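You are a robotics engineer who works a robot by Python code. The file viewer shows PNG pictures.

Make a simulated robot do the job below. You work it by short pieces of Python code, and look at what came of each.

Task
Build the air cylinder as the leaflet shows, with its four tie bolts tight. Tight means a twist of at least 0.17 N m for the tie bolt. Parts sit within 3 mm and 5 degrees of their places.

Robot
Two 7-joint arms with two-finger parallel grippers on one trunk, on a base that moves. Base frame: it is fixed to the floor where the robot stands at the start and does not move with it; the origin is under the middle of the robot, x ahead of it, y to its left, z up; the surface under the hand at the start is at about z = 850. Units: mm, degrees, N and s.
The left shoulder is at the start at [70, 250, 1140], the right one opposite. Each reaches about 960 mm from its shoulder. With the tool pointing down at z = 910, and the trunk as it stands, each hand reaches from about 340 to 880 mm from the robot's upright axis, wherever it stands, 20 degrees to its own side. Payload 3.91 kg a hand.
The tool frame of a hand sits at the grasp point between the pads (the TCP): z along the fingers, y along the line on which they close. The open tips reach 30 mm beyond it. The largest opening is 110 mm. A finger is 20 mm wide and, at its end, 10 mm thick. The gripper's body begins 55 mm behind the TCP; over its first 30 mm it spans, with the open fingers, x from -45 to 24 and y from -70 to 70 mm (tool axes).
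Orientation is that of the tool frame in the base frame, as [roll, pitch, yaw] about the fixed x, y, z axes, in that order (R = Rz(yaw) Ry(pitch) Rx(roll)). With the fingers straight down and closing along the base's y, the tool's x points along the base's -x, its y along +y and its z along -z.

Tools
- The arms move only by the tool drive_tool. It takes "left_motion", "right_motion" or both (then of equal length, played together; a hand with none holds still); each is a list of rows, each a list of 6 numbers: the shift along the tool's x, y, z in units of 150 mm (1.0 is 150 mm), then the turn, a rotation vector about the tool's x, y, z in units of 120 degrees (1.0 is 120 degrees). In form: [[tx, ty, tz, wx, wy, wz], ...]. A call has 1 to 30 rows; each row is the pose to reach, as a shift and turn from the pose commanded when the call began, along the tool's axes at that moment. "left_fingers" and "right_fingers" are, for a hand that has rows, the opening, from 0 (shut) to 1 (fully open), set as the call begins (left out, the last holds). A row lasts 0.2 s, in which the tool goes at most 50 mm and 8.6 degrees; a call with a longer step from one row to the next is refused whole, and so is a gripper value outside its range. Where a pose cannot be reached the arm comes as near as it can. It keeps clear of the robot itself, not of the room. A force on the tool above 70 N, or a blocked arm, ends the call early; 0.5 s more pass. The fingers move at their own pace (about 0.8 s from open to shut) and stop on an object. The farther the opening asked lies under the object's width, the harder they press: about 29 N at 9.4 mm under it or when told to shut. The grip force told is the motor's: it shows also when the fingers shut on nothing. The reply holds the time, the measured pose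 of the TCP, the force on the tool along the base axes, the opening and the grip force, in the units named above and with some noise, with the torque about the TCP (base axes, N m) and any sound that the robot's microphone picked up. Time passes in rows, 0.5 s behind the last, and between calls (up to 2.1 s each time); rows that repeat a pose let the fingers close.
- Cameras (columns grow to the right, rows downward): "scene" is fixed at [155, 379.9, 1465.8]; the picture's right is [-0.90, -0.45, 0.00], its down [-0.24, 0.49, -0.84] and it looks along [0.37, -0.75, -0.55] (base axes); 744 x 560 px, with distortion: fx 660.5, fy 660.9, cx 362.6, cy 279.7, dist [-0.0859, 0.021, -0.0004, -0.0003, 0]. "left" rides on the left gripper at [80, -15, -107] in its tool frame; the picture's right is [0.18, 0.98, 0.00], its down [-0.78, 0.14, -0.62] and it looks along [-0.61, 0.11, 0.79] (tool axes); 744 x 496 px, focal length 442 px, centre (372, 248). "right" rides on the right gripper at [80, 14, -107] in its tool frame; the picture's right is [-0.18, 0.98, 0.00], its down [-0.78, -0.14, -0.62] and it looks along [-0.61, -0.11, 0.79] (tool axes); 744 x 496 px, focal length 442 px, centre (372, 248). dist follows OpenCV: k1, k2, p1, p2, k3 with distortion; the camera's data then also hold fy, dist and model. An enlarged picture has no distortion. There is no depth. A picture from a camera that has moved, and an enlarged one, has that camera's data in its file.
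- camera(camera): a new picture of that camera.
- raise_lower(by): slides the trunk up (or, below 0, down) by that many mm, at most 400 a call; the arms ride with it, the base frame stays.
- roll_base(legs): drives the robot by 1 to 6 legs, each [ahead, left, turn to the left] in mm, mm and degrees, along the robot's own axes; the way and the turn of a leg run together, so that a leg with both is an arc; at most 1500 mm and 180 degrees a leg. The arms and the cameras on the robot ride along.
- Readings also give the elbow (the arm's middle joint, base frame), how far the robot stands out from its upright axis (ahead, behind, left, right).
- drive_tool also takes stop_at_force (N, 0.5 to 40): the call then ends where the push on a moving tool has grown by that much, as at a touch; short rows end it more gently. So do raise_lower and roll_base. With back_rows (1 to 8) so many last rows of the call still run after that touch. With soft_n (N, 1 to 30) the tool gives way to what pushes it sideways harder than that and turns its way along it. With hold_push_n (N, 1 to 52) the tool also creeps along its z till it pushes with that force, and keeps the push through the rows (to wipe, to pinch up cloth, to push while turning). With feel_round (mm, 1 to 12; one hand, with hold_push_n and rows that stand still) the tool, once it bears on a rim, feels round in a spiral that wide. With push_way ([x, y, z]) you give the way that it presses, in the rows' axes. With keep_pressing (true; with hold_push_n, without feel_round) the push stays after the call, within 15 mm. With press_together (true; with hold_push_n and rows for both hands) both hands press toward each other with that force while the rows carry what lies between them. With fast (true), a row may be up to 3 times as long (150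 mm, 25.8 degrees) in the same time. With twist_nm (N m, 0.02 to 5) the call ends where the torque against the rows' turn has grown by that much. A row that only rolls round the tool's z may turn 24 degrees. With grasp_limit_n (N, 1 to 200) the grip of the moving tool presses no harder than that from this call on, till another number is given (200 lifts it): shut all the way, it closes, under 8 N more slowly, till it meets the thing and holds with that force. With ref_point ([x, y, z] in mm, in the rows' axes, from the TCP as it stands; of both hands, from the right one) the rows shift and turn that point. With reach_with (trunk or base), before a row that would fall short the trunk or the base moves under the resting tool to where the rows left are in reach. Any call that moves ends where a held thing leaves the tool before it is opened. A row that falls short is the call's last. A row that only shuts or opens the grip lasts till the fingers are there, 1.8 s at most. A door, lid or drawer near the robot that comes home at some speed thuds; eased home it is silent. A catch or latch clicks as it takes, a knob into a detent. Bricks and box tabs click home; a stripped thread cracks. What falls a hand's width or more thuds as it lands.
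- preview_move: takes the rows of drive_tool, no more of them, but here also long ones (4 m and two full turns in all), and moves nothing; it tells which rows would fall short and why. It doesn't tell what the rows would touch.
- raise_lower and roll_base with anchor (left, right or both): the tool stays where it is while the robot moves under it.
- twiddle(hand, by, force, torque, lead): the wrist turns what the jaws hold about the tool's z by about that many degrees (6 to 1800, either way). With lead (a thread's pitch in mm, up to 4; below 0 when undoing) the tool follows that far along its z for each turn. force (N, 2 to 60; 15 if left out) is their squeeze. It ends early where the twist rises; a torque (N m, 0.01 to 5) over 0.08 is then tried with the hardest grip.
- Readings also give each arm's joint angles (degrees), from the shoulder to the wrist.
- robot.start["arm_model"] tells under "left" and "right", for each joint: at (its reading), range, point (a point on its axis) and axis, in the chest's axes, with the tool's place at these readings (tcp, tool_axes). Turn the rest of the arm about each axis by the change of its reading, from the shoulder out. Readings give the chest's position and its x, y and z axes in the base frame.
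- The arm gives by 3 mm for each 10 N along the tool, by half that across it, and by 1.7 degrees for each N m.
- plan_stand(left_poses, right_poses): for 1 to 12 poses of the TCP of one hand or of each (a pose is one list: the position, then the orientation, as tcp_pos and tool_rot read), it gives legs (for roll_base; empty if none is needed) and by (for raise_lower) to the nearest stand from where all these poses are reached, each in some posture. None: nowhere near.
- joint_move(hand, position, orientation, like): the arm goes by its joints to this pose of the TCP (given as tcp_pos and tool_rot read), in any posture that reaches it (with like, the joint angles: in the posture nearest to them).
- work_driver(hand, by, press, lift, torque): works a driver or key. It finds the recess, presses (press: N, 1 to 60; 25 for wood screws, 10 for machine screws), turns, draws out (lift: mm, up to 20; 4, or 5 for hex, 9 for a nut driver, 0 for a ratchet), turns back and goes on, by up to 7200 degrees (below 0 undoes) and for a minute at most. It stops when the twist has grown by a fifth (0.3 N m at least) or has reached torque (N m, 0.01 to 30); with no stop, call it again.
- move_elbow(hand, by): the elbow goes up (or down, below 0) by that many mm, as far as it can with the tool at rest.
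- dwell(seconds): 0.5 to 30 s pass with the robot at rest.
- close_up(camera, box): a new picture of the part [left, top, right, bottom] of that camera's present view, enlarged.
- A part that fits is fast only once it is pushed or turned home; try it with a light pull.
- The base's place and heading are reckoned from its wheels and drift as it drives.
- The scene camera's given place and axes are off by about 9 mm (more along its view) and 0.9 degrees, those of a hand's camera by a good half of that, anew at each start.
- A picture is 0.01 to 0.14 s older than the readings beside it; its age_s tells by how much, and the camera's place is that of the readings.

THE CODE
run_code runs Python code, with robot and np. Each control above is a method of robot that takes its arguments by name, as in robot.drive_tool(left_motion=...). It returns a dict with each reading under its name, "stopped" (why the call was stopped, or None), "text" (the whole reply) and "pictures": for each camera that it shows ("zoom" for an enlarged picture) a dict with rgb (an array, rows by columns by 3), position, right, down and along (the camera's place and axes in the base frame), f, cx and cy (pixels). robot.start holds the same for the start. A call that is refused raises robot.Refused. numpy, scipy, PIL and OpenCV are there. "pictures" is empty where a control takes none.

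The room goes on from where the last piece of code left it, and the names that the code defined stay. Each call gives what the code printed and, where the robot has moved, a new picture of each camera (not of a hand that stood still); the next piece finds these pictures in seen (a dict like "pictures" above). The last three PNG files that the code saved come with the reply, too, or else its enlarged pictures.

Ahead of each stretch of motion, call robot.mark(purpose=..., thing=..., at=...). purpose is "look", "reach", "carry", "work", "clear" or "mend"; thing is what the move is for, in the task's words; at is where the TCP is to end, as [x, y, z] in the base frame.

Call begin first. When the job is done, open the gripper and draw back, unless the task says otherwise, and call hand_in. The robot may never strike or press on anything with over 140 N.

Request:
begin()

```text
The code runs in /workdir/runs/start0.
time: 0.0
left_tcp_pos: [579.7, -47.7, 1137.3]
left_tool_rot: [179.8, 0.0, 180.0]
left_wrist_force: [-0.9, 0.5, -0.2]
left_torque: [0.02, 0.01, -0.01]
left_opening: 110.1
left_grasp_force: 0.0
left_joint angles: [93.4, 5.8, -65.2, 80.1, 88.9, -115.3, 74.8]
left_elbow: [467.4, 271.7, 1170.8]
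right_tcp_pos: [398.2, -437.1, 1130.2]
right_tool_rot: [180.0, -0.1, 180.0]
right_wrist_force: [-0.6, 0.3, -0.2]
right_torque: [-0.01, 0.02, -0.02]
right_opening: 110.1
right_grasp_force: 0.0
right_joint angles: [99.8, 82.8, -69.0, 121.0, -72.0, 115.3, -137.6]
right_elbow: [135.2, -642.9, 1158.4]
trunk travel left (down, up): [-575.0, 365.0]
robot x, y, heading: [-0.4, 2.2, -0.1]
stands out: [629.0, 290.0, 349.0, 722.0]
chest position: [3.9, -2.4, 1138.7]
chest axes: [[1.0, 0.0, -0.0035], [0.0, 1.0, 0.0019], [0.0035, -0.0019, 1.0]]
at 0 s; pictures: scene, right, left
```

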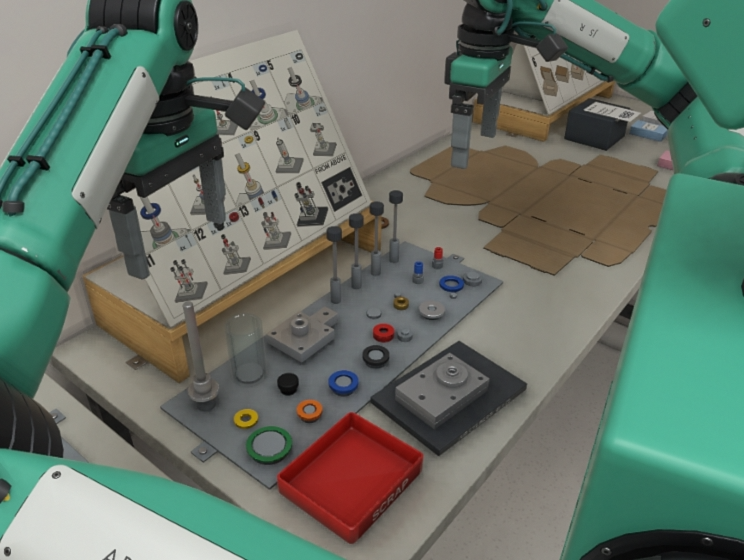

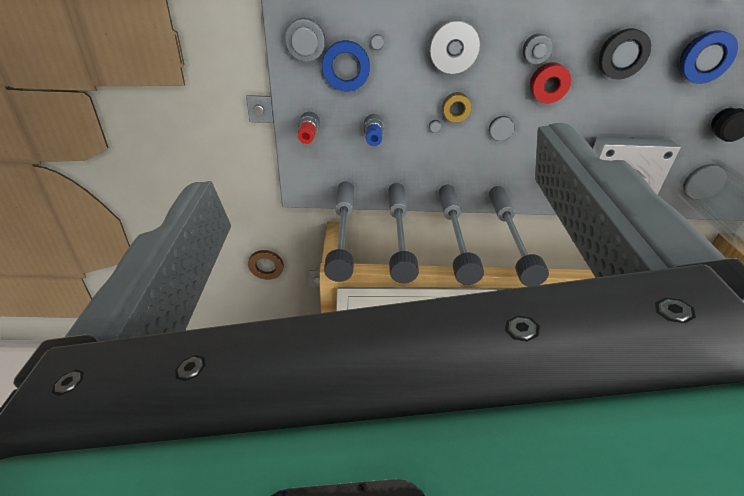

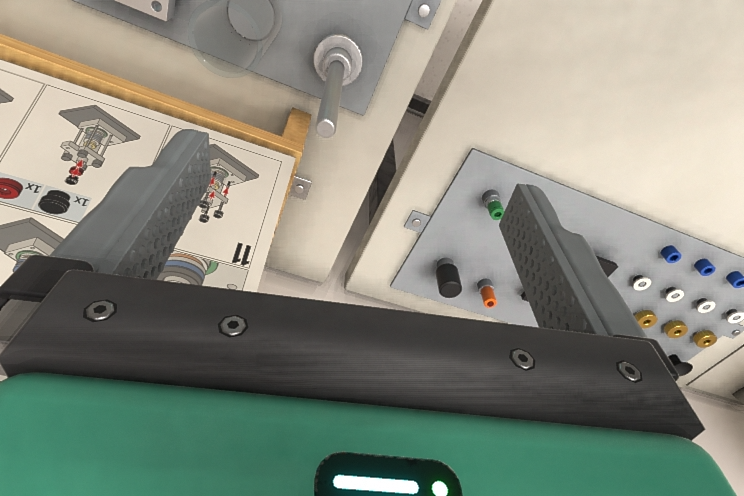

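```python
print(robot.start.keys())
print(robot.start['arm_model'])
for k,v in robot.start['pictures'].items():
    print(k,{a:b for a,b in v.items() if a!='rgb'})
r=robot.close_up(camera='scene',box=[130,20,390,330])
print(r['text'])
print({a:b for a,b in r['pictures']['zoom'].items() if a!='rgb'}, r['pictures']['zoom']['rgb'].shape)
```

```text
dict_keys(['stopped', 'text', 'time', 'left_tcp_pos', 'left_tool_rot', 'left_wrist_force', 'left_torque', 'left_opening', 'left_grasp_force', 'left_joint angles', 'left_elbow', 'right_tcp_pos', 'right_tool_rot', 'right_wrist_force', 'right_torque', 'right_opening', 'right_grasp_force', 'right_joint angles', 'right_elbow', 'trunk travel left (down, up)', 'robot x, y, heading', 'stands out', 'chest position', 'chest axes', 'pictures', 'arm_model'])
{'left': {'at': [93.39, 5.79, -65.18, 80.09, 88.91, -115.28, 74.81], 'range': [[-66.0, 170.0], [-23.0, 147.0], [-147.0, 147.0], [2.0, 144.0], [-164.0, 164.0], [-115.0, 115.0], [-172.0, 172.0]], 'point': [[66.0, 176.5, 0.2], [66.0, 252.1, 0.1], [185.2, 264.2, 7.5], [464.5, 274.5, 33.4], [511.7, 176.4, 84.2], [570.8, -42.9, 192.5], [571.1, -43.0, 137.5]], 'axis': [[0.0, -1.0, 0.0019], [-0.0626, 0.0019, 0.998], [-0.993, -0.1009, -0.062], [0.099, -0.4193, -0.9024], [-0.235, 0.8714, -0.4306], [-0.9649, -0.2626, -0.005], [-0.0059, 0.0026, 1.0]], 'slides': [False, False, False, False, False, False, False], 'tcp': [571.9, -43.3, 2.5], 'tool_axes': [[-1.0, -0.0006, -0.0059], [-0.0005, 1.0, -0.0026], [0.0059, -0.0026, -1.0]]}, 'right': {'at': [99.83, 82.82, -68.96, 120.97, -72.0, 115.28, -137.61], 'range': [[-66.0, 170.0], [-23.0, 147.0], [-147.0, 147.0], [2.0, 144.0], [-164.0, 164.0], [-115.0, 115.0], [-172.0, 172.0]], 'point': [[66.0, -172.3, 0.9], [66.0, -247.9, 1.0], [80.8, -366.9, 3.9], [132.2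, -642.4, 20.8], [221.8, -585.8, 77.3], [389.1, -432.0, 185.3], [389.4, -432.2, 130.3]], 'axis': [[0.0, -1.0, 0.0019], [0.1742, -0.0018, -0.9847], [0.123, -0.9921, 0.0236], [-0.5134, -0.0433, 0.8571], [0.665, 0.6113, 0.4291], [-0.6746, 0.7382, -0.0062], [0.0059, -0.0031, -1.0]], 'slides': [False, False, False, False, False, False, False], 'tcp': [390.2, -432.6, -4.7], 'tool_axes': [[-1.0, -0.0006, -0.0059], [-0.0006, 1.0, -0.0031], [0.0059, -0.0031, -1.0]]}}
scene {'position': array([ 155. ,  379.9, 1465.8]), 'right': array([-0.8951, -0.4459,  0.    ]), 'down': array([-0.2444,  0.4906, -0.8364]), 'along': array([ 0.373 , -0.7486, -0.5481]), 'f': 660.5, 'cx': 362.6, 'cy': 279.7, 'fy': 660.9, 'dist': array([-0.0859,  0.021 , -0.0004, -0.0003,  0.    ]), 'model': 'radial', 'age_s': 0.094}
right {'position': array([ 318.2, -422.6, 1238.6]), 'right': array([ 0.1788,  0.9839, -0.0013]), 'down': array([ 0.7758, -0.1402,  0.6153]), 'along': array([ 0.6052, -0.111 , -0.7884]), 'f': 441.7, 'cx': 372.0, 'cy': 248.0, 'age_s': 0.05}
left {'position': array([ 498.9,  -61.9, 1244.5]), 'right': array([-0.1783,  0.984 ,  0.0019]), 'down': array([0.7773, 0.1398, 0.6134]), 'along': array([ 0.6033,  0.1108, -0.7897]), 'f': 441.7, 'cx': 372.0, 'cy': 248.0, 'age_s': 0.044}
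1.78 times; it has an f, cx and cy of its own
{'position': array([ 155. ,  379.9, 1465.8]), 'right': array([-0.8951, -0.4459,  0.    ]), 'down': array([-0.2444,  0.4906, -0.8364]), 'along': array([ 0.373 , -0.7486, -0.5481]), 'f': 1178.2, 'cx': 559.3, 'cy': 473.6, 'age_s': 0.094} (564, 744, 3)
at 0 s; pictures: 002_zoom.png
```

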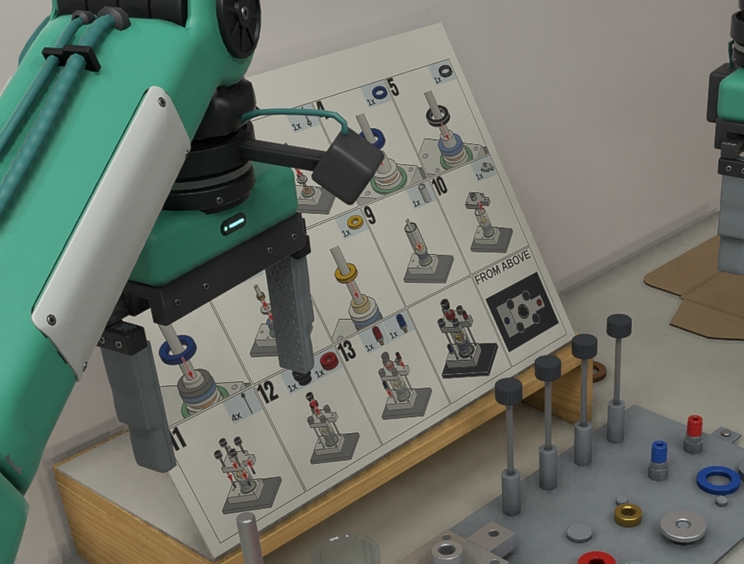

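```python
from PIL import Image
def zoom(cam,box,name=None):
    r=robot.close_up(camera=cam,box=box)
    p=r['pictures']['zoom']
    if name: Image.fromarray(p['rgb']).save(name+'.png')
    return p
z1=zoom('scene',[250,150,374,243],'z1')
z2=zoom('scene',[230,40,354,133],'z2')
z3=zoom('scene',[230,105,354,198],'z3')
```

```text
at 0 s; pictures: z1.png, z2.png, z3.png
```

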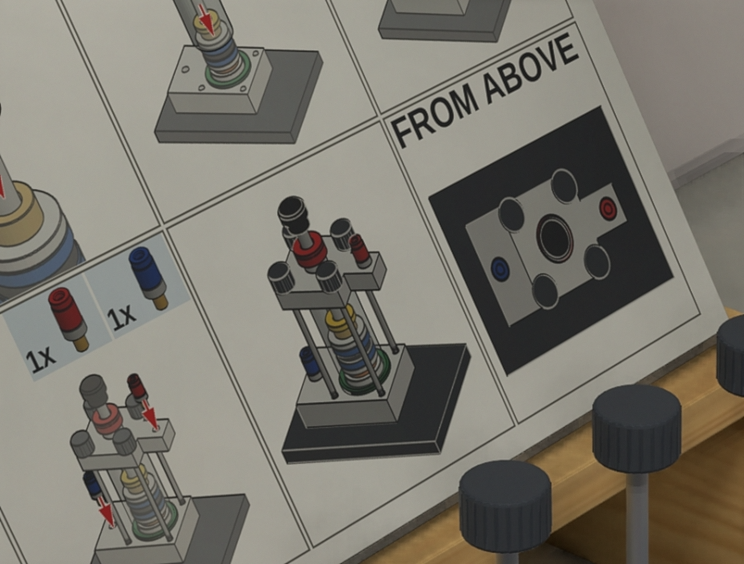

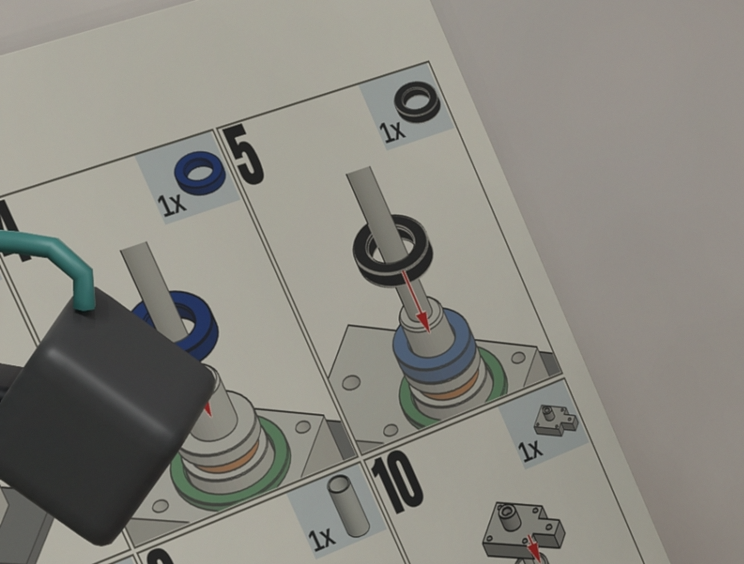

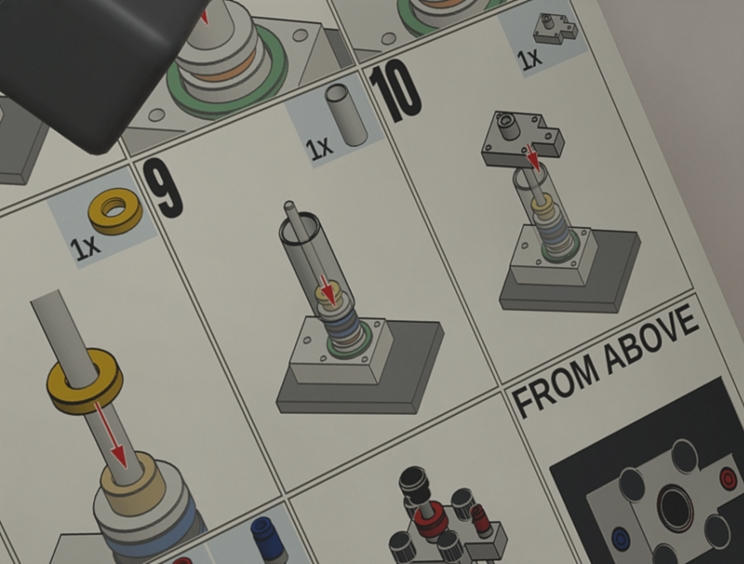

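```python
z4=zoom('scene',[160,285,400,475],'z4')
z5=zoom('scene',[320,185,520,365],'z5')
z6=zoom('scene',[370,330,540,460],'z6')
```

```text
at 0 s; pictures: z4.png, z5.png, z6.png
```

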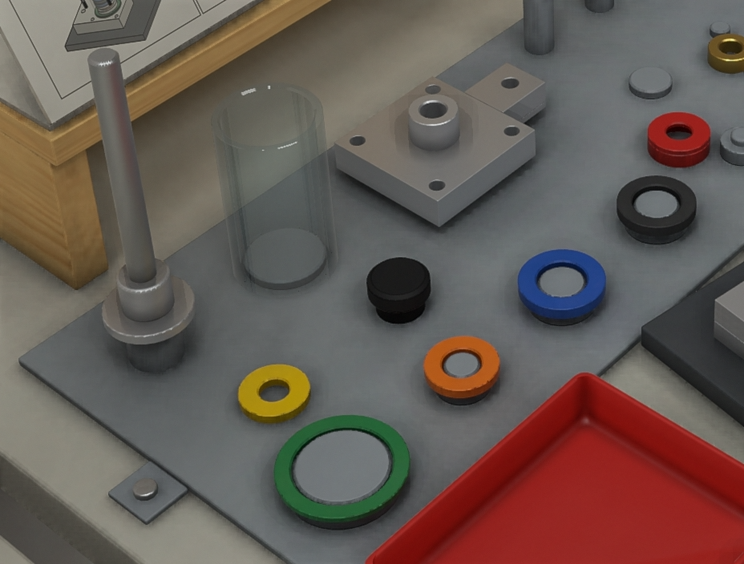

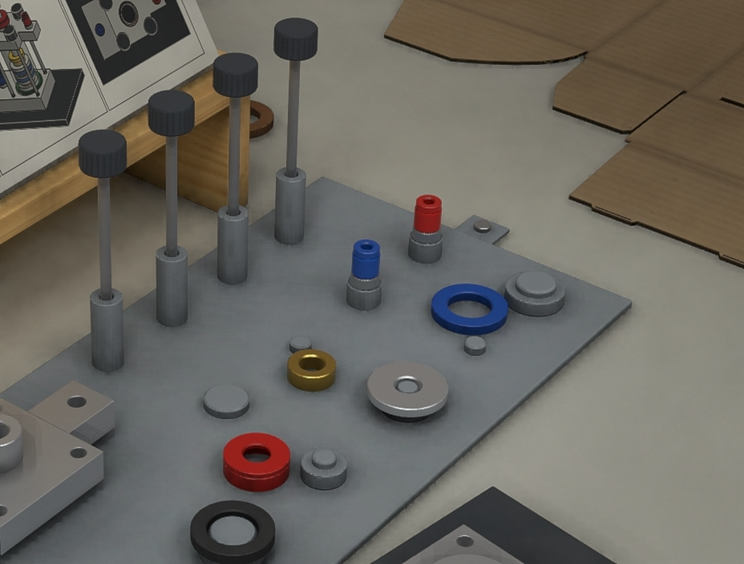

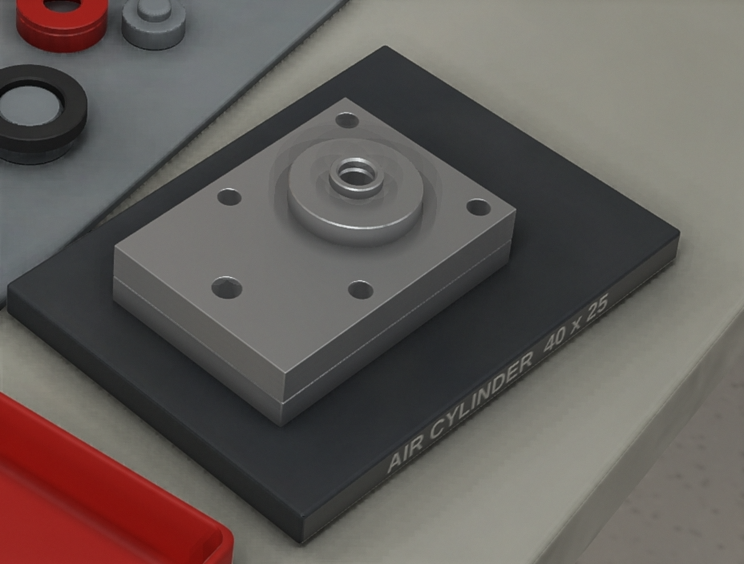

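```python
import cv2
from scipy.spatial.transform import Rotation as Rot
np.set_printoptions(precision=2,suppress=True,linewidth=160)
def ray(p,u,v):
    fx=p['f'];fy=p.get('fy',fx)
    if 'dist' in p:
        K=np.array([[fx,0,p['cx']],[0,fy,p['cy']],[0,0,1]])
        x,y=cv2.undistortPoints(np.array([[[u,v]]],float),K,np.array(p['dist']))[0,0]
    else:
        x=(u-p['cx'])/fx;y=(v-p['cy'])/fy
    d=np.array(p['along'])+x*np.array(p['right'])+y*np.array(p['down'])
    return np.array(p['position'],float),d/np.linalg.norm(d)
def onz(p,u,v,z):
    o,d=ray(p,u,v);return o+d*(z-o[2])/d[2]
def proj(p,X):
    X=np.atleast_2d(np.array(X,float))-np.array(p['position'])
    c=np.stack([X@p['right'],X@p['down'],X@p['along']],1)
    fx=p['f'];fy=p.get('fy',fx)
    K=np.array([[fx,0,p['cx']],[0,fy,p['cy']],[0,0,1]])
    return cv2.projectPoints(c,np.zeros(3),np.zeros(3),K,np.array(p.get('dist',[0]*5),float))[0][:,0]
def tri(obs):
    A=np.zeros((3,3));b=np.zeros(3);R=[]
    for p,u,v in obs:
        o,d=ray(p,u,v);M=np.eye(3)-np.outer(d,d);A+=M;b+=M@o;R.append((o,M))
    X=np.linalg.solve(A,b)
    return X,[round(float(np.linalg.norm(M@(X-o))),2) for o,M in R]
S0=robot.start['pictures']['scene'];R0=robot.start['pictures']['right'];L0=robot.start['pictures']['left']
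pairs={'bolt1':((333,233),(533,270)),'bolt2':((356,220),(469,268)),'bolt3':((376,208),(404,267)),'bolt4':((396,197),(339,266)),
'redfit':((438,249),(306,135)),'bluefit':((418,264),(374,136)),'blue2':((451,283),(346,66)),'washer':((431,310),(455,47)),'brass':((401,301),(457,108)),'red':((383,330),(551,84)),'black':((376,355),(625,53)),'blue1':((343,380),(710,56)),'knob':((288,380),(732,124))}
for k,(a,b) in pairs.items(): print(k,*tri([(S0,*a),(R0,*b)]))
print('rodtop',tri([(S0,189,303),(L0,325,129)]))
for k,a,z in [('green',(269,443),862),('orange',(309,409),862),('yellow',(245,417),856),('tube',(250,372),856),('cap',(299,321),890),('base',(451,370),890),('scrap',(350,478),852)]:
    print(k,onz(S0,*a,z))
for a in [(183,327),(371,216),(297,31),(163,408),(275,483),(503,281),(416,242)]:
    print(a,onz(S0,*a,853),onz(S0,*a,900))
```

```text
bolt1 [ 556.89 -343.94  996.08] [8.7, 8.7]
bolt2 [ 543.85 -390.85  998.36] [8.25, 8.25]
bolt3 [ 533.19 -437.34  999.64] [8.12, 8.12]
bolt4 [ 520.67 -482.72 1002.03] [7.14, 7.14]
redfit [ 450.96 -497.01  921.42] [4.95, 4.95]
bluefit [ 464.04 -446.44  916.68] [5.83, 5.83]
blue2 [ 413.73 -459.39  890.14] [3.46, 3.46]
washer [ 415.05 -377.14  890.27] [3.61, 3.61]
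brass [ 463.16 -378.35  889.56] [4.91, 4.91]
red [ 458.29 -304.07  887.07] [5.13, 5.13]
black [ 444.27 -250.52  886.37] [4.59, 4.59]
blue1 [ 459.66 -185.82  885.71] [5.91, 5.91]
knob [ 521.65 -152.01  886.18] [7.17, 7.17]
rodtop (array([ 588.31,  -66.86, 1045.33]), [3.47, 3.47])
green [506.22 -69.5  862.  ]
orange [ 492.25 -142.12  862.  ]
yellow [561.76 -97.56 856.  ]
tube [ 605.82 -173.12  856.  ]
cap [ 580.78 -267.34  890.  ]
base [ 345.51 -264.05  890.  ]
scrap [397.32 -73.41 852.  ]
(183, 327) [ 759.73 -215.58  853.  ] [ 713.35 -169.91  900.  ]
(371, 216) [ 659.97 -670.99  853.  ] [ 621.24 -590.39  900.  ]
(297, 31) [ 1640.26 -1999.02   853.  ] [ 1526.34 -1816.56   900.  ]
(163, 408) [669.86 -64.07 853.  ] [630.37 -30.02 900.  ]
(275, 483) [471.22 -27.   853.  ] [446.96   4.21 900.  ]
(503, 281) [ 357.27 -559.52  853.  ] [ 341.76 -487.47  900.  ]
(416, 242) [ 540.21 -615.43  853.  ] [ 510.66 -539.09  900.  ]
at 0 s; pictures: none, as the robot has not moved
```

```python
def Rm(rpy): return Rot.from_euler('xyz',rpy,degrees=True).as_matrix()
def rpy(R): return Rot.from_matrix(R).as_euler('xyz',degrees=True)
DOWN=np.diag([-1.,1,-1])
def Rz(a): return Rot.from_euler('z',a,degrees=True).as_matrix()
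def Ry(a): return Rot.from_euler('y',a,degrees=True).as_matrix()
def Rx(a): return Rot.from_euler('x',a,degrees=True).as_matrix()
st=robot.start
cmd={h:[np.array(st[h+'_tcp_pos'],float),Rm(st[h+'_tool_rot'])] for h in('left','right')}
def row(h,P,R):
    p0,R0_=cmd[h]
    return list(R0_.T@(np.array(P,float)-p0)/150)+list(Rot.from_matrix(R0_.T@R).as_rotvec(degrees=True)/120)
for P in [(350,-270,920),(350,-270,1080),(350,-270,1150),(350,-270,1190),(500,-70,890),(590,-67,1100),(520,-480,1130)]:
    r=robot.preview_move(right_motion=[row('right',P,DOWN)])
    print(P,r['text'])
r=robot.plan_stand(right_poses=[list(P)+[180,0,180] for P in [(350,-270,920),(350,-270,1080),(350,-270,1150),(350,-270,1190),(500,-70,890),(590,-67,1100),(520,-480,1130)]])
print(r)
```

```text
(350, -270, 920) every row is in reach
(350, -270, 1080) every row is in reach
(350, -270, 1150) every row is in reach
(350, -270, 1190) every row is in reach
(500, -70, 890) every row is in reach
(590, -67, 1100) right hand would fall short: row 1 (row 1: the arm would meet the other arm; short by 83.0 mm and 0.0 degrees; the last pose is in reach with the trunk moved by 250.0 mm; with reach_with the robot looks for a place from which the rows are in reach)
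(520, -480, 1130) every row is in reach
{'stopped': None, 'text': 'legs: [[0.0, 75.0, 0.0]]\nby: 0.0', 'legs': [[0.0, 75.0, 0.0]], 'by': 0.0, 'pictures': {}}
at 0 s; pictures: scene
```

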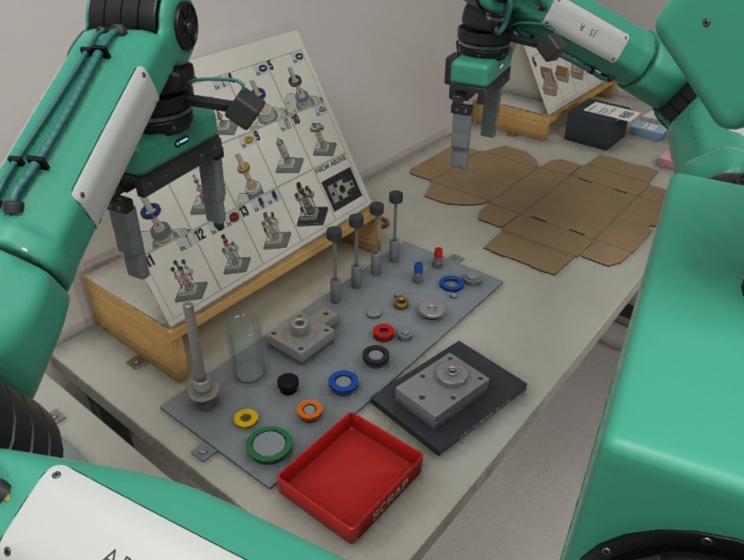

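```python
import time, pickle
def hires(cam,box=None,s=3):
    """mosaic of enlarged pictures; returns an ideal pinhole picture dict"""
    W,H=(744,560) if cam=='scene' else (744,496)
    if box is None: box=[0,0,W,H]
    tw,th=W/s,H/s
    nx=int(np.ceil((box[2]-box[0])/(tw*0.96)-0.05));ny=int(np.ceil((box[3]-box[1])/(th*0.96)-0.05))
    nx=max(nx,1);ny=max(ny,1)
    xs=np.linspace(box[0],max(box[0],box[2]-tw),nx);ys=np.linspace(box[1],max(box[1],box[3]-th),ny)
    T=[]
    for y in ys:
        for x in xs:
            x=min(x,W-tw);y=min(y,H-th)
            T.append(robot.close_up(camera=cam,box=[float(x),float(y),float(x+tw),float(y+th)])['pictures']['zoom'])
    f=T[0]['f']
    x0=min(-t['cx']/t['f']*f for t in T);y0=min(-t['cy']/t['f']*f for t in T)
    x1=max((t['rgb'].shape[1]-t['cx'])/t['f']*f for t in T);y1=max((t['rgb'].shape[0]-t['cy'])/t['f']*f for t in T)
    w,h=int(x1-x0),int(y1-y0)
    can=np.zeros((h,w,3),np.uint8)
    for t in T:
        k=f/t['f'];M=np.array([[k,0,-t['cx']*k-x0],[0,k,-t['cy']*k-y0]])
        im=cv2.warpAffine(t['rgb'],M,(w,h),flags=cv2.INTER_LINEAR)
        m=cv2.warpAffine(np.full(t['rgb'].shape[:2],255,np.uint8),M,(w,h),flags=cv2.INTER_LINEAR)==255
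        can[m]=im[m]
    p={k:np.mean([t[k] for t in T],0) for k in('position','right','down','along')}
    p.update(f=f,cx=-x0,cy=-y0,rgb=can,cam=cam,spread=np.std([t['position'] for t in T],0),n=len(T))
    return p
def save(p,name,box=None,k=1):
    im=p['rgb'] if isinstance(p,dict) else p
    if box is not None: im=im[max(box[1],0):box[3],max(box[0],0):box[2]]
    if k!=1: im=cv2.resize(im,None,fx=k,fy=k,interpolation=cv2.INTER_CUBIC if k>1 else cv2.INTER_AREA)
    Image.fromarray(im).save(name+'.png')
t=time.time()
V={}
V['r0']=hires('right',[0,0,744,330],3);print(time.time()-t)
V['l0']=hires('left',[0,0,744,330],3)
V['s0']=hires('scene',[90,60,560,540],3)
for k in V: print(k,{a:b for a,b in V[k].items() if a!='rgb'},V[k]['rgb'].shape); save(V[k],k)
print(time.time()-t)
```

```text
10.188394546508789
r0 {'position': array([ 318.2, -422.6, 1238.6]), 'right': array([ 0.18,  0.98, -0.  ]), 'down': array([ 0.78, -0.14,  0.62]), 'along': array([ 0.61, -0.11, -0.79]), 'f': 1325.2, 'cx': 1116.0210764701442, 'cy': 744.0, 'cam': 'right', 'spread': array([0., 0., 0.]), 'n': 12} (990, 2232, 3)
l0 {'position': array([ 498.9,  -61.9, 1244.5]), 'right': array([-0.18,  0.98,  0.  ]), 'down': array([0.78, 0.14, 0.61]), 'along': array([ 0.6 ,  0.11, -0.79]), 'f': 1325.2, 'cx': 1116.0210764701442, 'cy': 744.0, 'cam': 'left', 'spread': array([0., 0., 0.]), 'n': 12} (990, 2232, 3)
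s0 {'position': array([ 155. ,  379.9, 1465.8]), 'right': array([-0.9 , -0.45,  0.  ]), 'down': array([-0.24,  0.49, -0.84]), 'along': array([ 0.37, -0.75, -0.55]), 'f': 1932.2, 'cx': 819.4867380902851, 'cy': 658.9, 'cam': 'scene', 'spread': array([0., 0., 0.]), 'n': 6} (1441, 1409, 3)
31.053359985351562
at 0 s; pictures: s0.png
```

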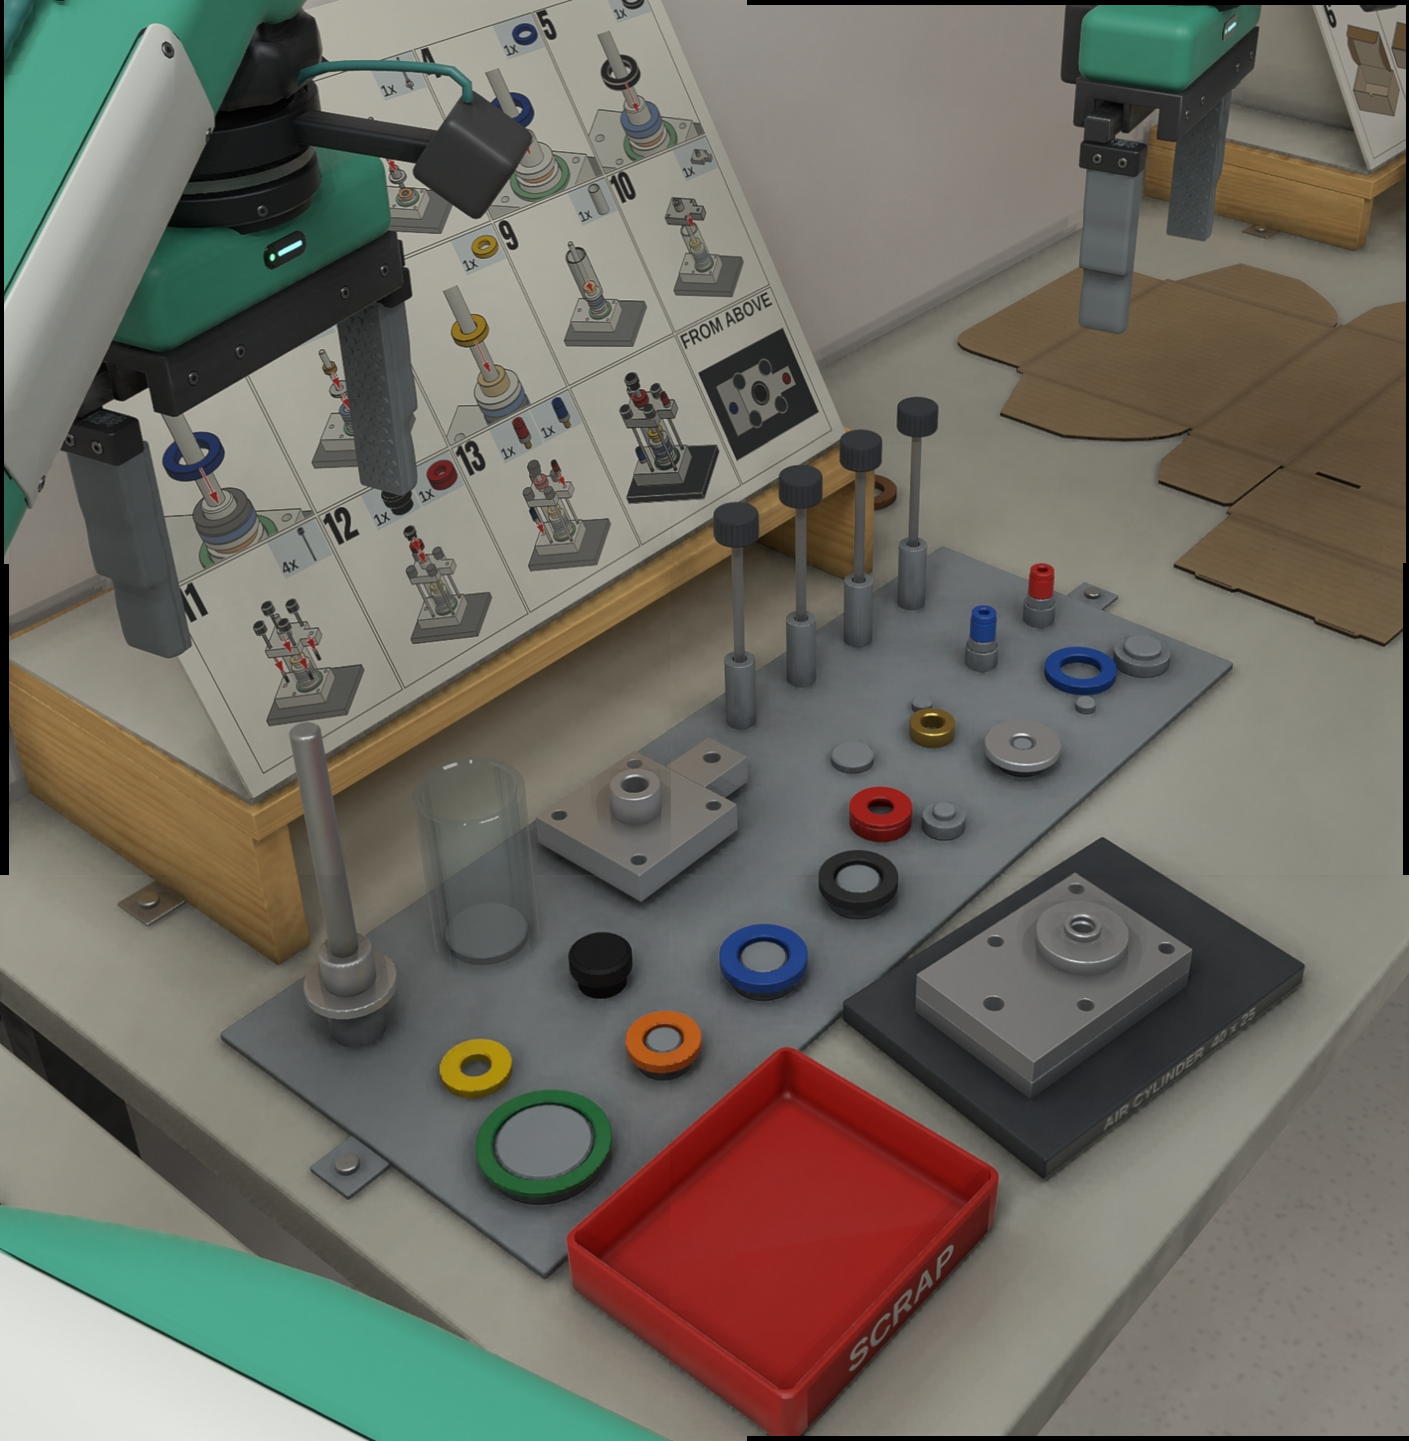

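View /workdir/runs/start0/r0.png

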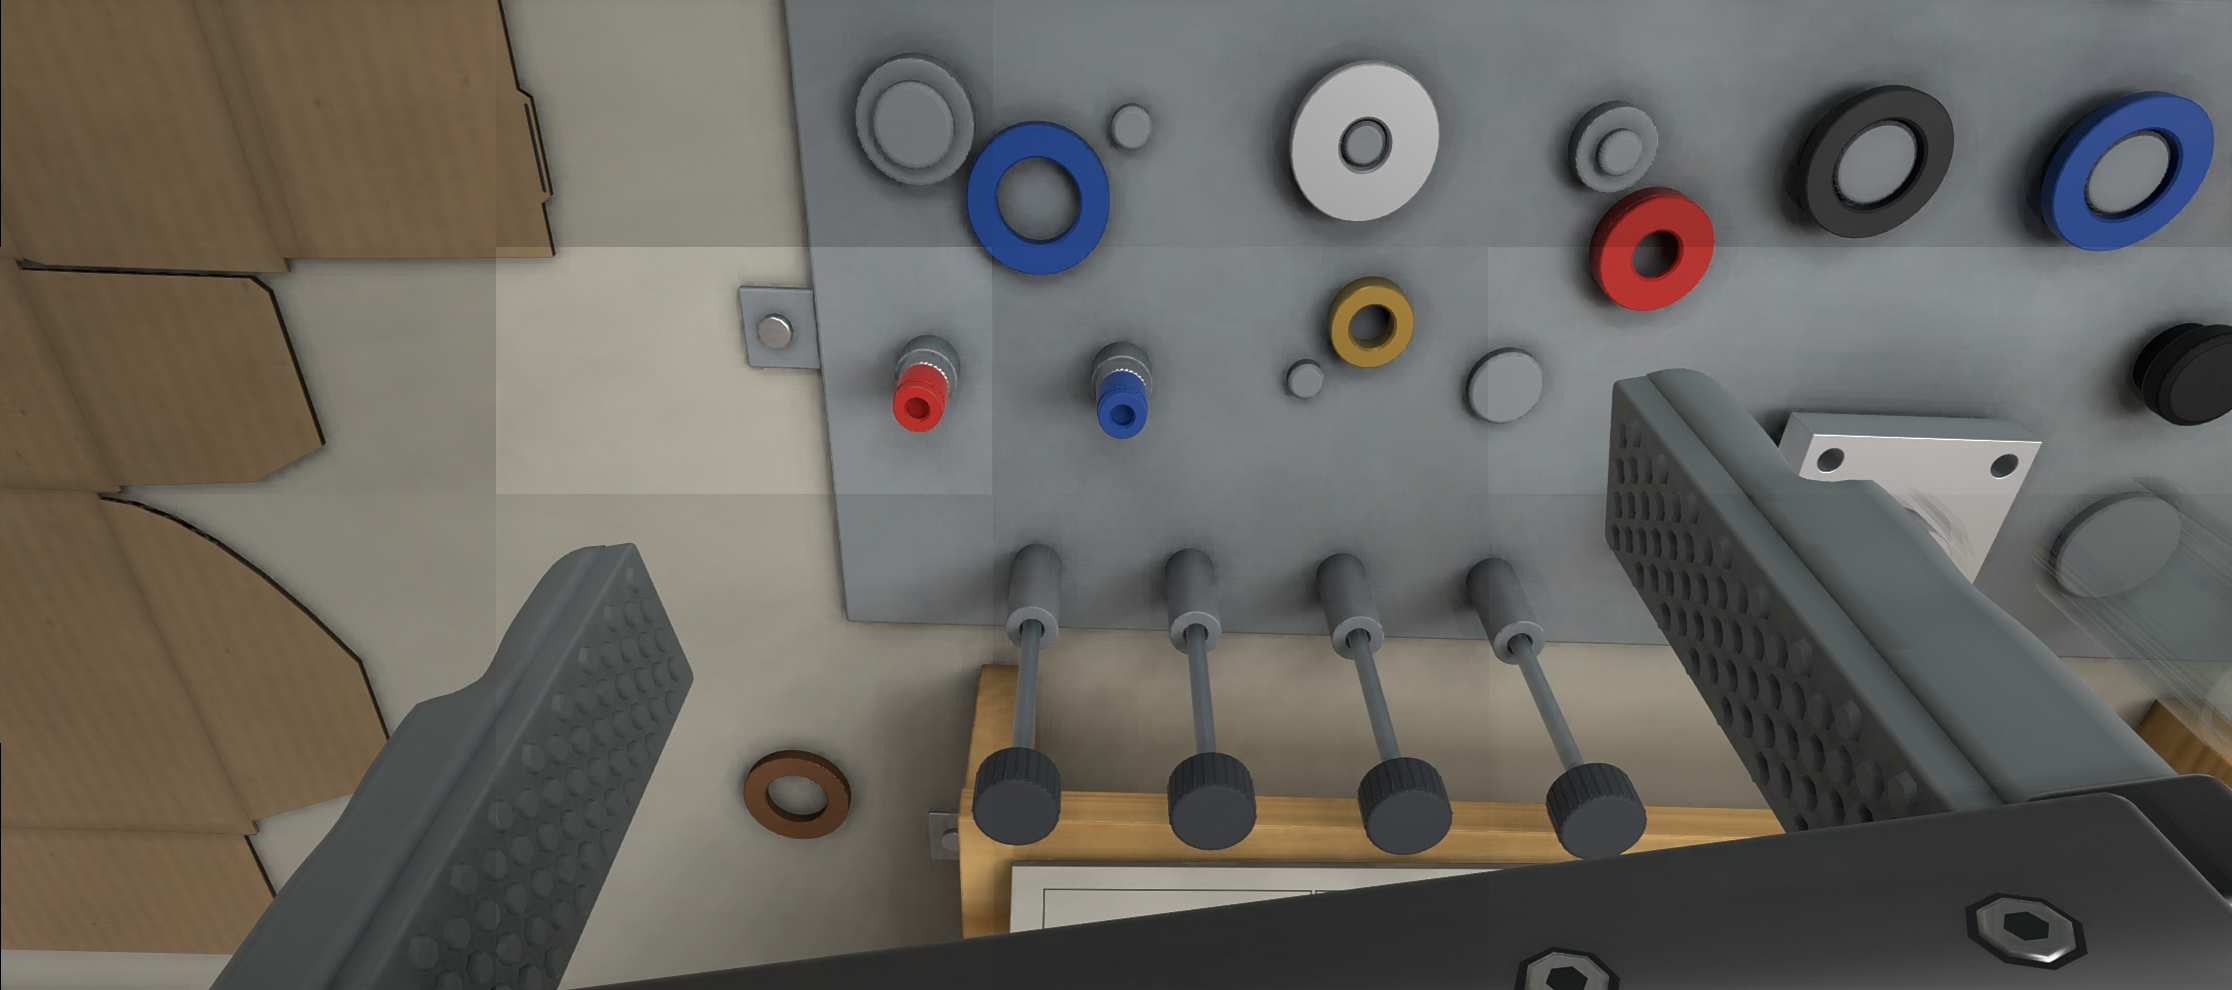

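View /workdir/runs/start0/l0.png

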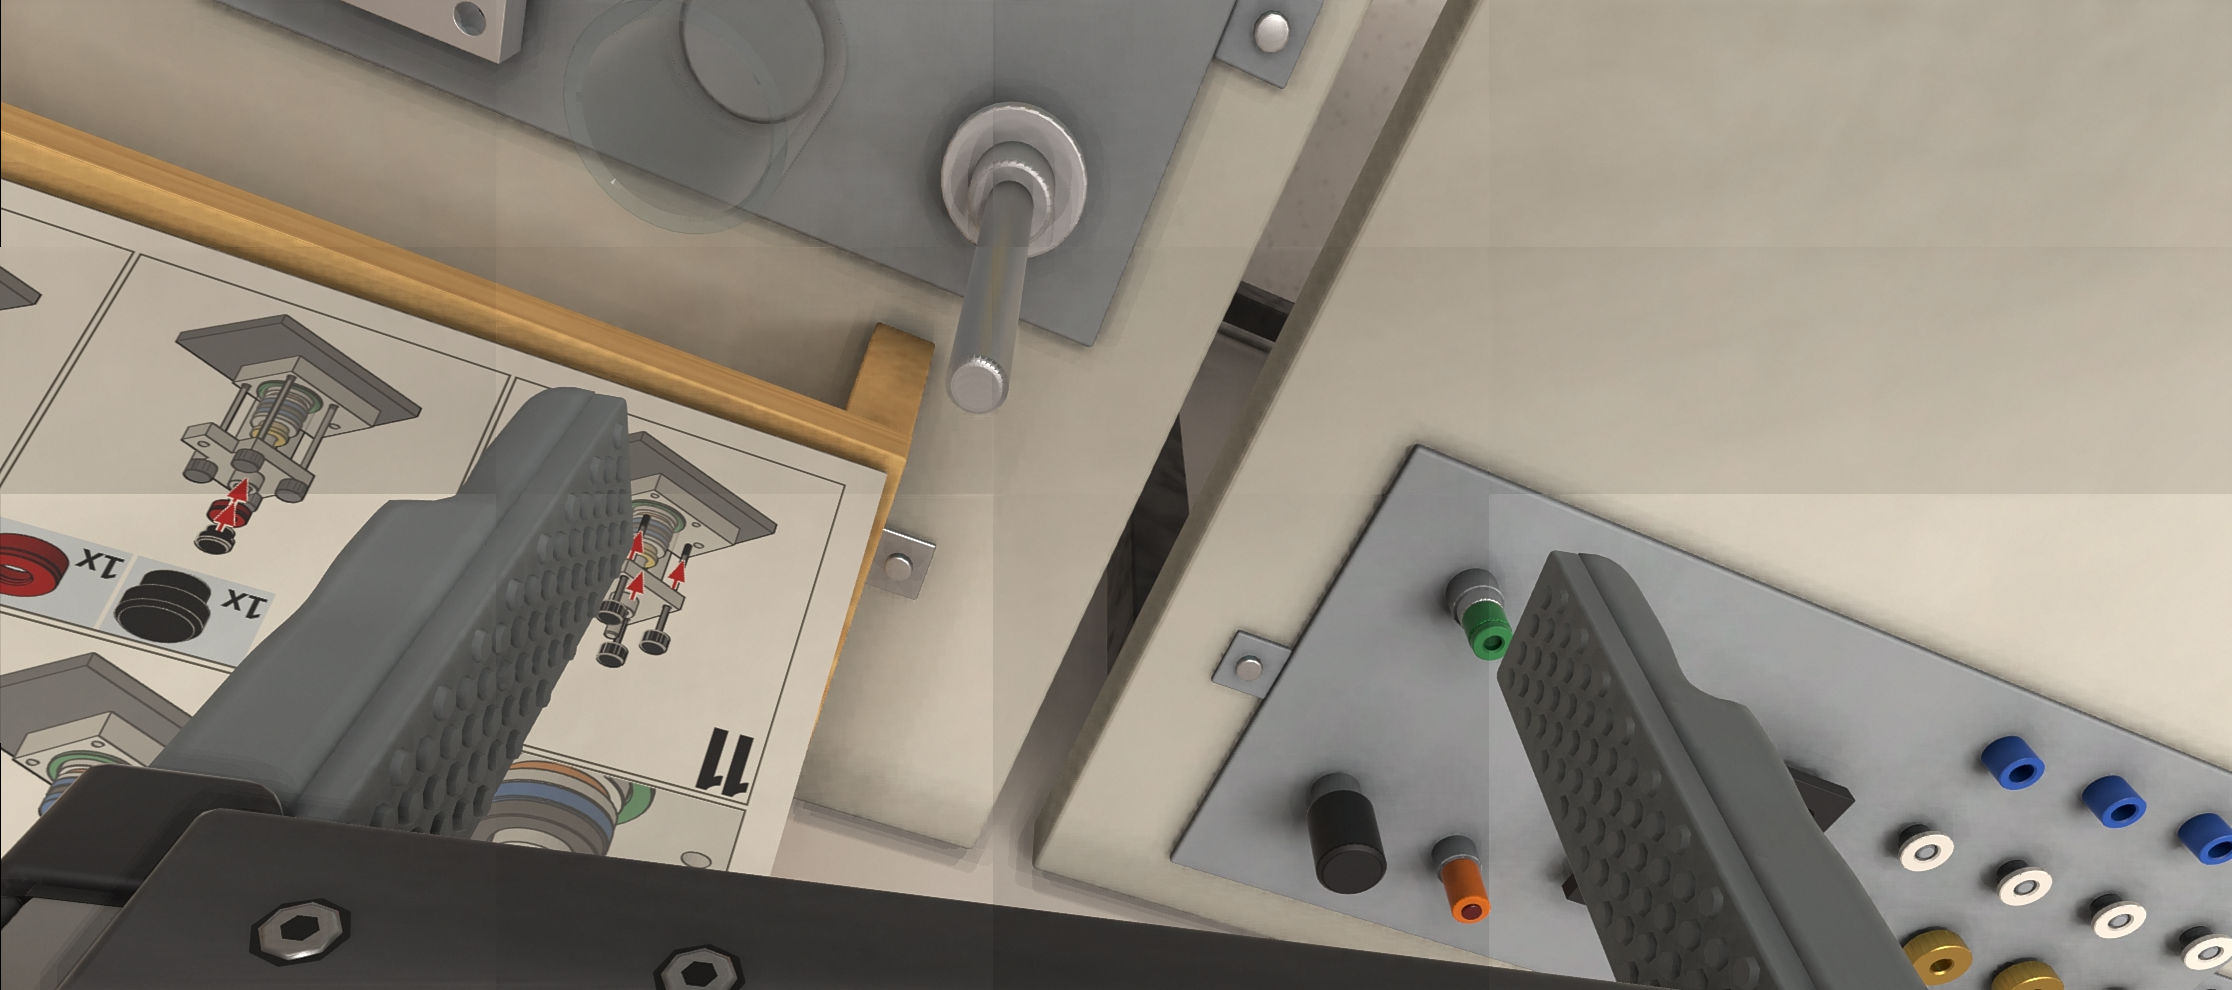

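```python
from scipy.spatial.transform import Slerp
V['s0_lf']=hires('scene',[100,190,224,283],6)
V['s0_rf']=hires('scene',[420,90,544,183],6)
last=dict(robot.start)
LOG=[]
def upd(r):
    global last
    if 'right_tcp_pos' in r:
        last=dict(r);LOG.append({k:v for k,v in r.items() if k!='pictures'})
    return r
def pose(h): return np.array(last[h+'_tcp_pos'],float),Rm(last[h+'_tool_rot'])
def plan(h,wps,v=44.,w=7.8,acc=16.,vend=None,blend=25.,start=None):
    """wps: list of (P,R) or P; smooth path with rounded corners; returns list of (P,R)"""
    p0,R0_=pose(h) if start is None else start
    Ps=[p0];Rs=[R0_]
    for q in wps:
        if isinstance(q,tuple) and len(q)==2: Ps.append(np.array(q[0],float));Rs.append(q[1])
        else: Ps.append(np.array(q,float));Rs.append(Rs[-1])
    L=[max(np.linalg.norm(Ps[i+1]-Ps[i]),np.degrees(Rot.from_matrix(Rs[i].T@Rs[i+1]).magnitude())*v/w,1e-3) for i in range(len(Ps)-1)]
    s=np.r_[0,np.cumsum(L)];Ps=np.array(Ps);sl=Slerp(s,Rot.from_matrix(np.array(Rs)))
    def at(t):
        b=min(blend,t,s[-1]-t)
        tt=np.clip(t+np.linspace(-b,b,11),0,s[-1])
        return np.array([np.interp(tt,s,Ps[:,k]).mean() for k in range(3)]),sl(tt).mean().as_matrix()
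    n=1
    while True:
        st_=np.minimum(np.minimum((np.arange(n)+1)*acc,(n-np.arange(n)-0.5)*acc*0.8),v)
        if st_.sum()>=s[-1]: break
        n+=1
    ts=np.cumsum(st_)*s[-1]/st_.sum();ts[-1]=s[-1]
    return [at(t) for t in ts]
def rows(h,path,start=None):
    p0,R0_=pose(h) if start is None else start
    return [[float(a) for a in list(R0_.T@(P-p0)/150)+list(Rot.from_matrix(R0_.T@R).as_rotvec(degrees=True)/120)] for P,R in path]
def show(r,h='right'):
    print('t',r['time'],'stop:',r['stopped'],'|',h,r[h+'_tcp_pos'],r[h+'_tool_rot'],'F',r[h+'_wrist_force'],'T',r[h+'_torque'],'open',r[h+'_opening'],'grip',r[h+'_grasp_force'],'q',r[h+'_joint angles'])
    std=('time','left_','right_','trunk','robot x','stands','chest')
    for l in r['text'].split('\n'):
        if not l.startswith(std): print('   >',l)
def go(h,wps,open_mm=None,hold=0,pk={},**kw):
    path=plan(h,wps,**pk);rw=rows(h,path);rw+= [rw[-1]]*hold
    a={h+'_motion':rw}
    if open_mm is not None: a[h+'_fingers']=float(np.clip(open_mm/110.,0,1))
    r=upd(robot.drive_tool(**a,**kw));show(r,h);return r
RL=Rz(-95)@Ry(-61)@DOWN
print(RL)
PL=np.array([385,115,1025.])
path=plan('left',[(PL,RL)])
print(len(path),robot.preview_move(left_motion=rows('left',path))['text'])
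print('cam',PL+RL@np.array([80,-15,-107]))
```

```text
[[ 0.04  1.   -0.08]
 [ 0.48 -0.09 -0.87]
 [-0.87  0.   -0.48]]
17 every row is in reach
cam [ 381.59  248.17 1006.91]
at 0 s; pictures: scene, 048_zoom.png, 049_zoom.png
```

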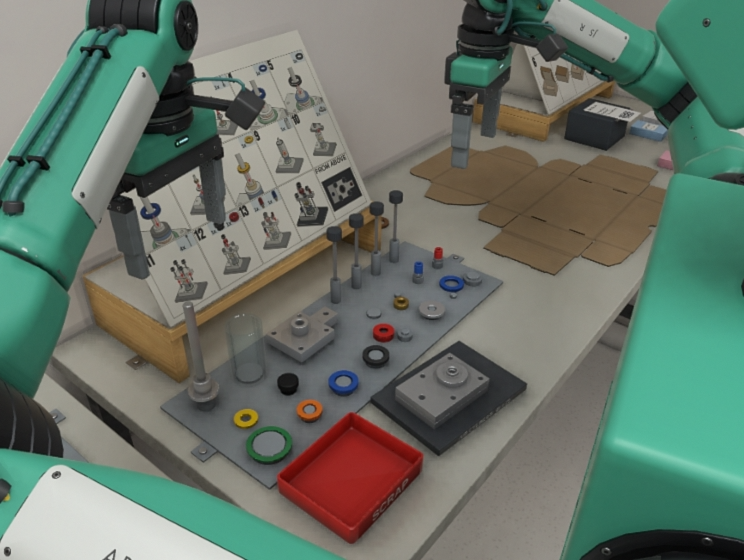

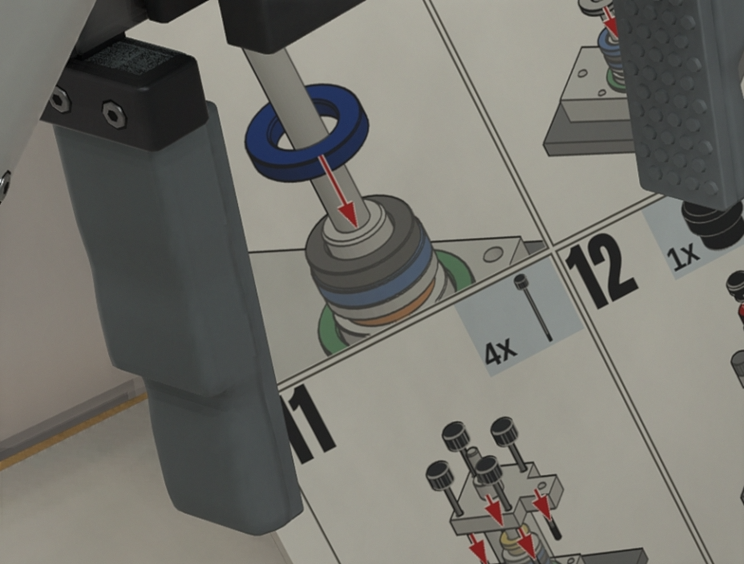

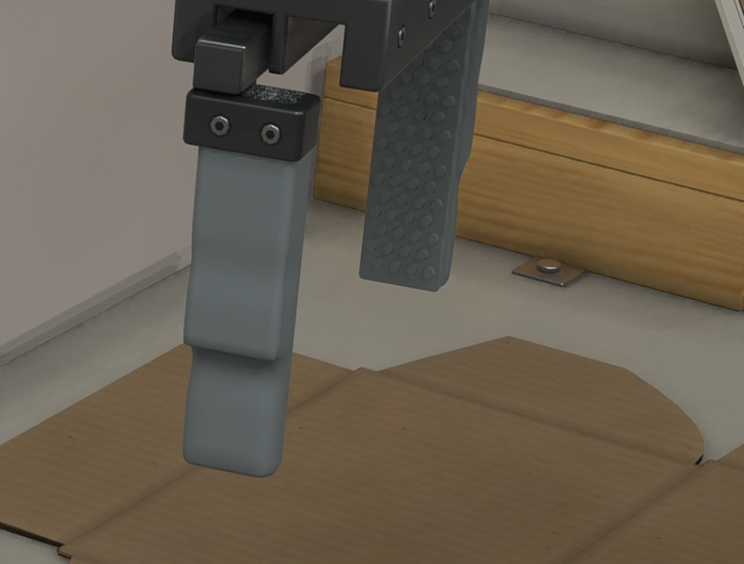

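```python
robot.mark(purpose='look',thing='leaflet',at=list(PL))
r=go('left',[(PL,RL)])
print(r['text'])
```

```text
t 4.4 stop: None | left [384.2, 115.6, 1026.5] [-179.8, 60.9, 85.4] F [-0.2, 0.5, -0.3] T [0.0, -0.01, -0.03] open 110.1 grip 0.1 q [48.6, 62.2, -47.2, 135.8, 113.1, -53.3, -36.2]
   > left joints allow a turn about the tool's z of: [140.0, -220.0]
time: 4.4
left_tcp_pos: [384.2, 115.6, 1026.5]
left_tool_rot: [-179.8, 60.9, 85.4]
left_wrist_force: [-0.2, 0.5, -0.3]
left_torque: [0.0, -0.01, -0.03]
left_opening: 110.1
left_grasp_force: 0.1
left_joint angles: [48.6, 62.2, -47.2, 135.8, 113.1, -53.3, -36.2]
left_elbow: [229.5, 596.8, 1020.9]
right_tcp_pos: [398.6, -436.3, 1130.1]
right_tool_rot: [179.9, -0.1, 180.0]
right_wrist_force: [0.5, 0.0, -0.3]
right_torque: [0.0, 0.03, 0.02]
right_opening: 110.1
right_grasp_force: 0.1
right_joint angles: [98.2, 82.8, -67.7, 120.8, -72.3, 115.2, -137.8]
right_elbow: [135.2, -642.9, 1158.4]
left joints allow a turn about the tool's z of: [140.0, -220.0]
trunk travel left (down, up): [-575.0, 365.0]
robot x, y, heading: [-0.4, 2.2, -0.1]
stands out: [459.0, 290.0, 676.0, 720.0]
chest position: [2.4, -0.4, 1139.8]
chest axes: [[1.0, 0.0, -0.0025], [0.0, 1.0, 0.0005], [0.0025, -0.0005, 1.0]]
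at 4 s; pictures: scene, left
```

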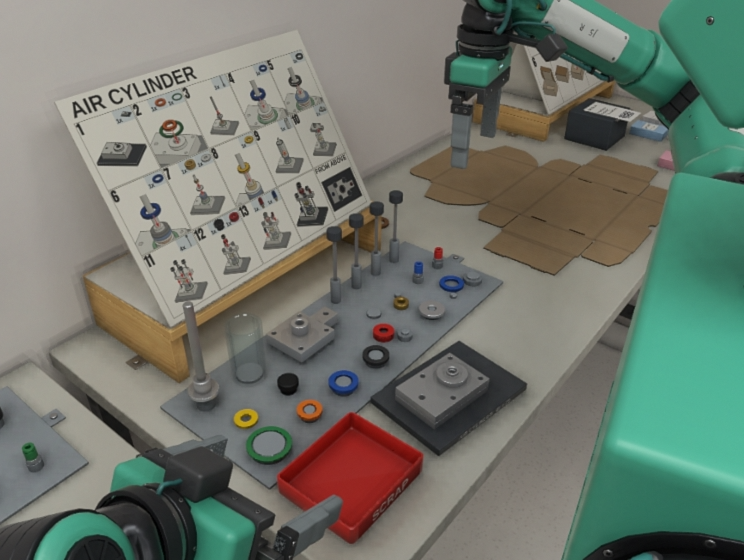

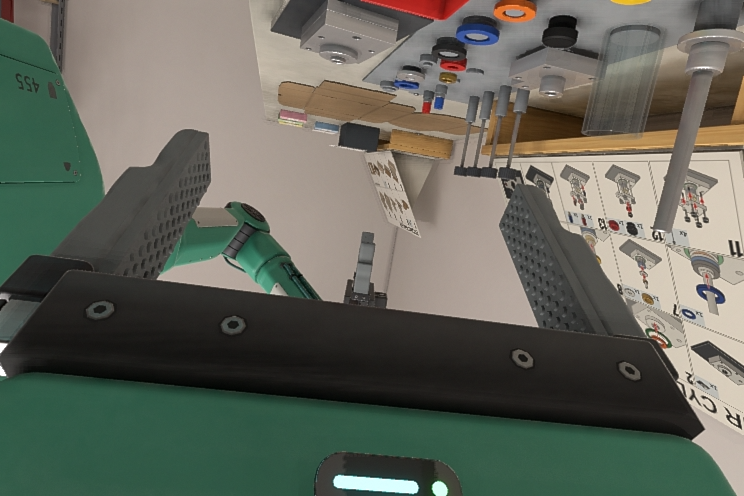

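```python
V['leaf']=hires('scene',[50,25,375,330],6)
p=V['leaf'];print(p['rgb'].shape,p['n'])
S1=seen['scene']
def xfer(pa,u,v,pb):
    o,d=ray(pa,u,v);return proj(pb,o+d*800)[0]
c=np.array([xfer(S1,*a,p) for a in [(55,101),(297,30),(370,203),(170,327)]],np.float32)
H=cv2.getPerspectiveTransform(c,np.array([[0,0],[2100,0],[2100,1500],[0,1500]],np.float32))
im=cv2.warpPerspective(p['rgb'],H,(2100,1500),flags=cv2.INTER_CUBIC)
im=np.clip(im*1.45,0,255).astype(np.uint8)
save(im,'leaf')
```

```text
(1783, 1897, 3) 12
at 4 s; pictures: none, as the robot has not moved
```

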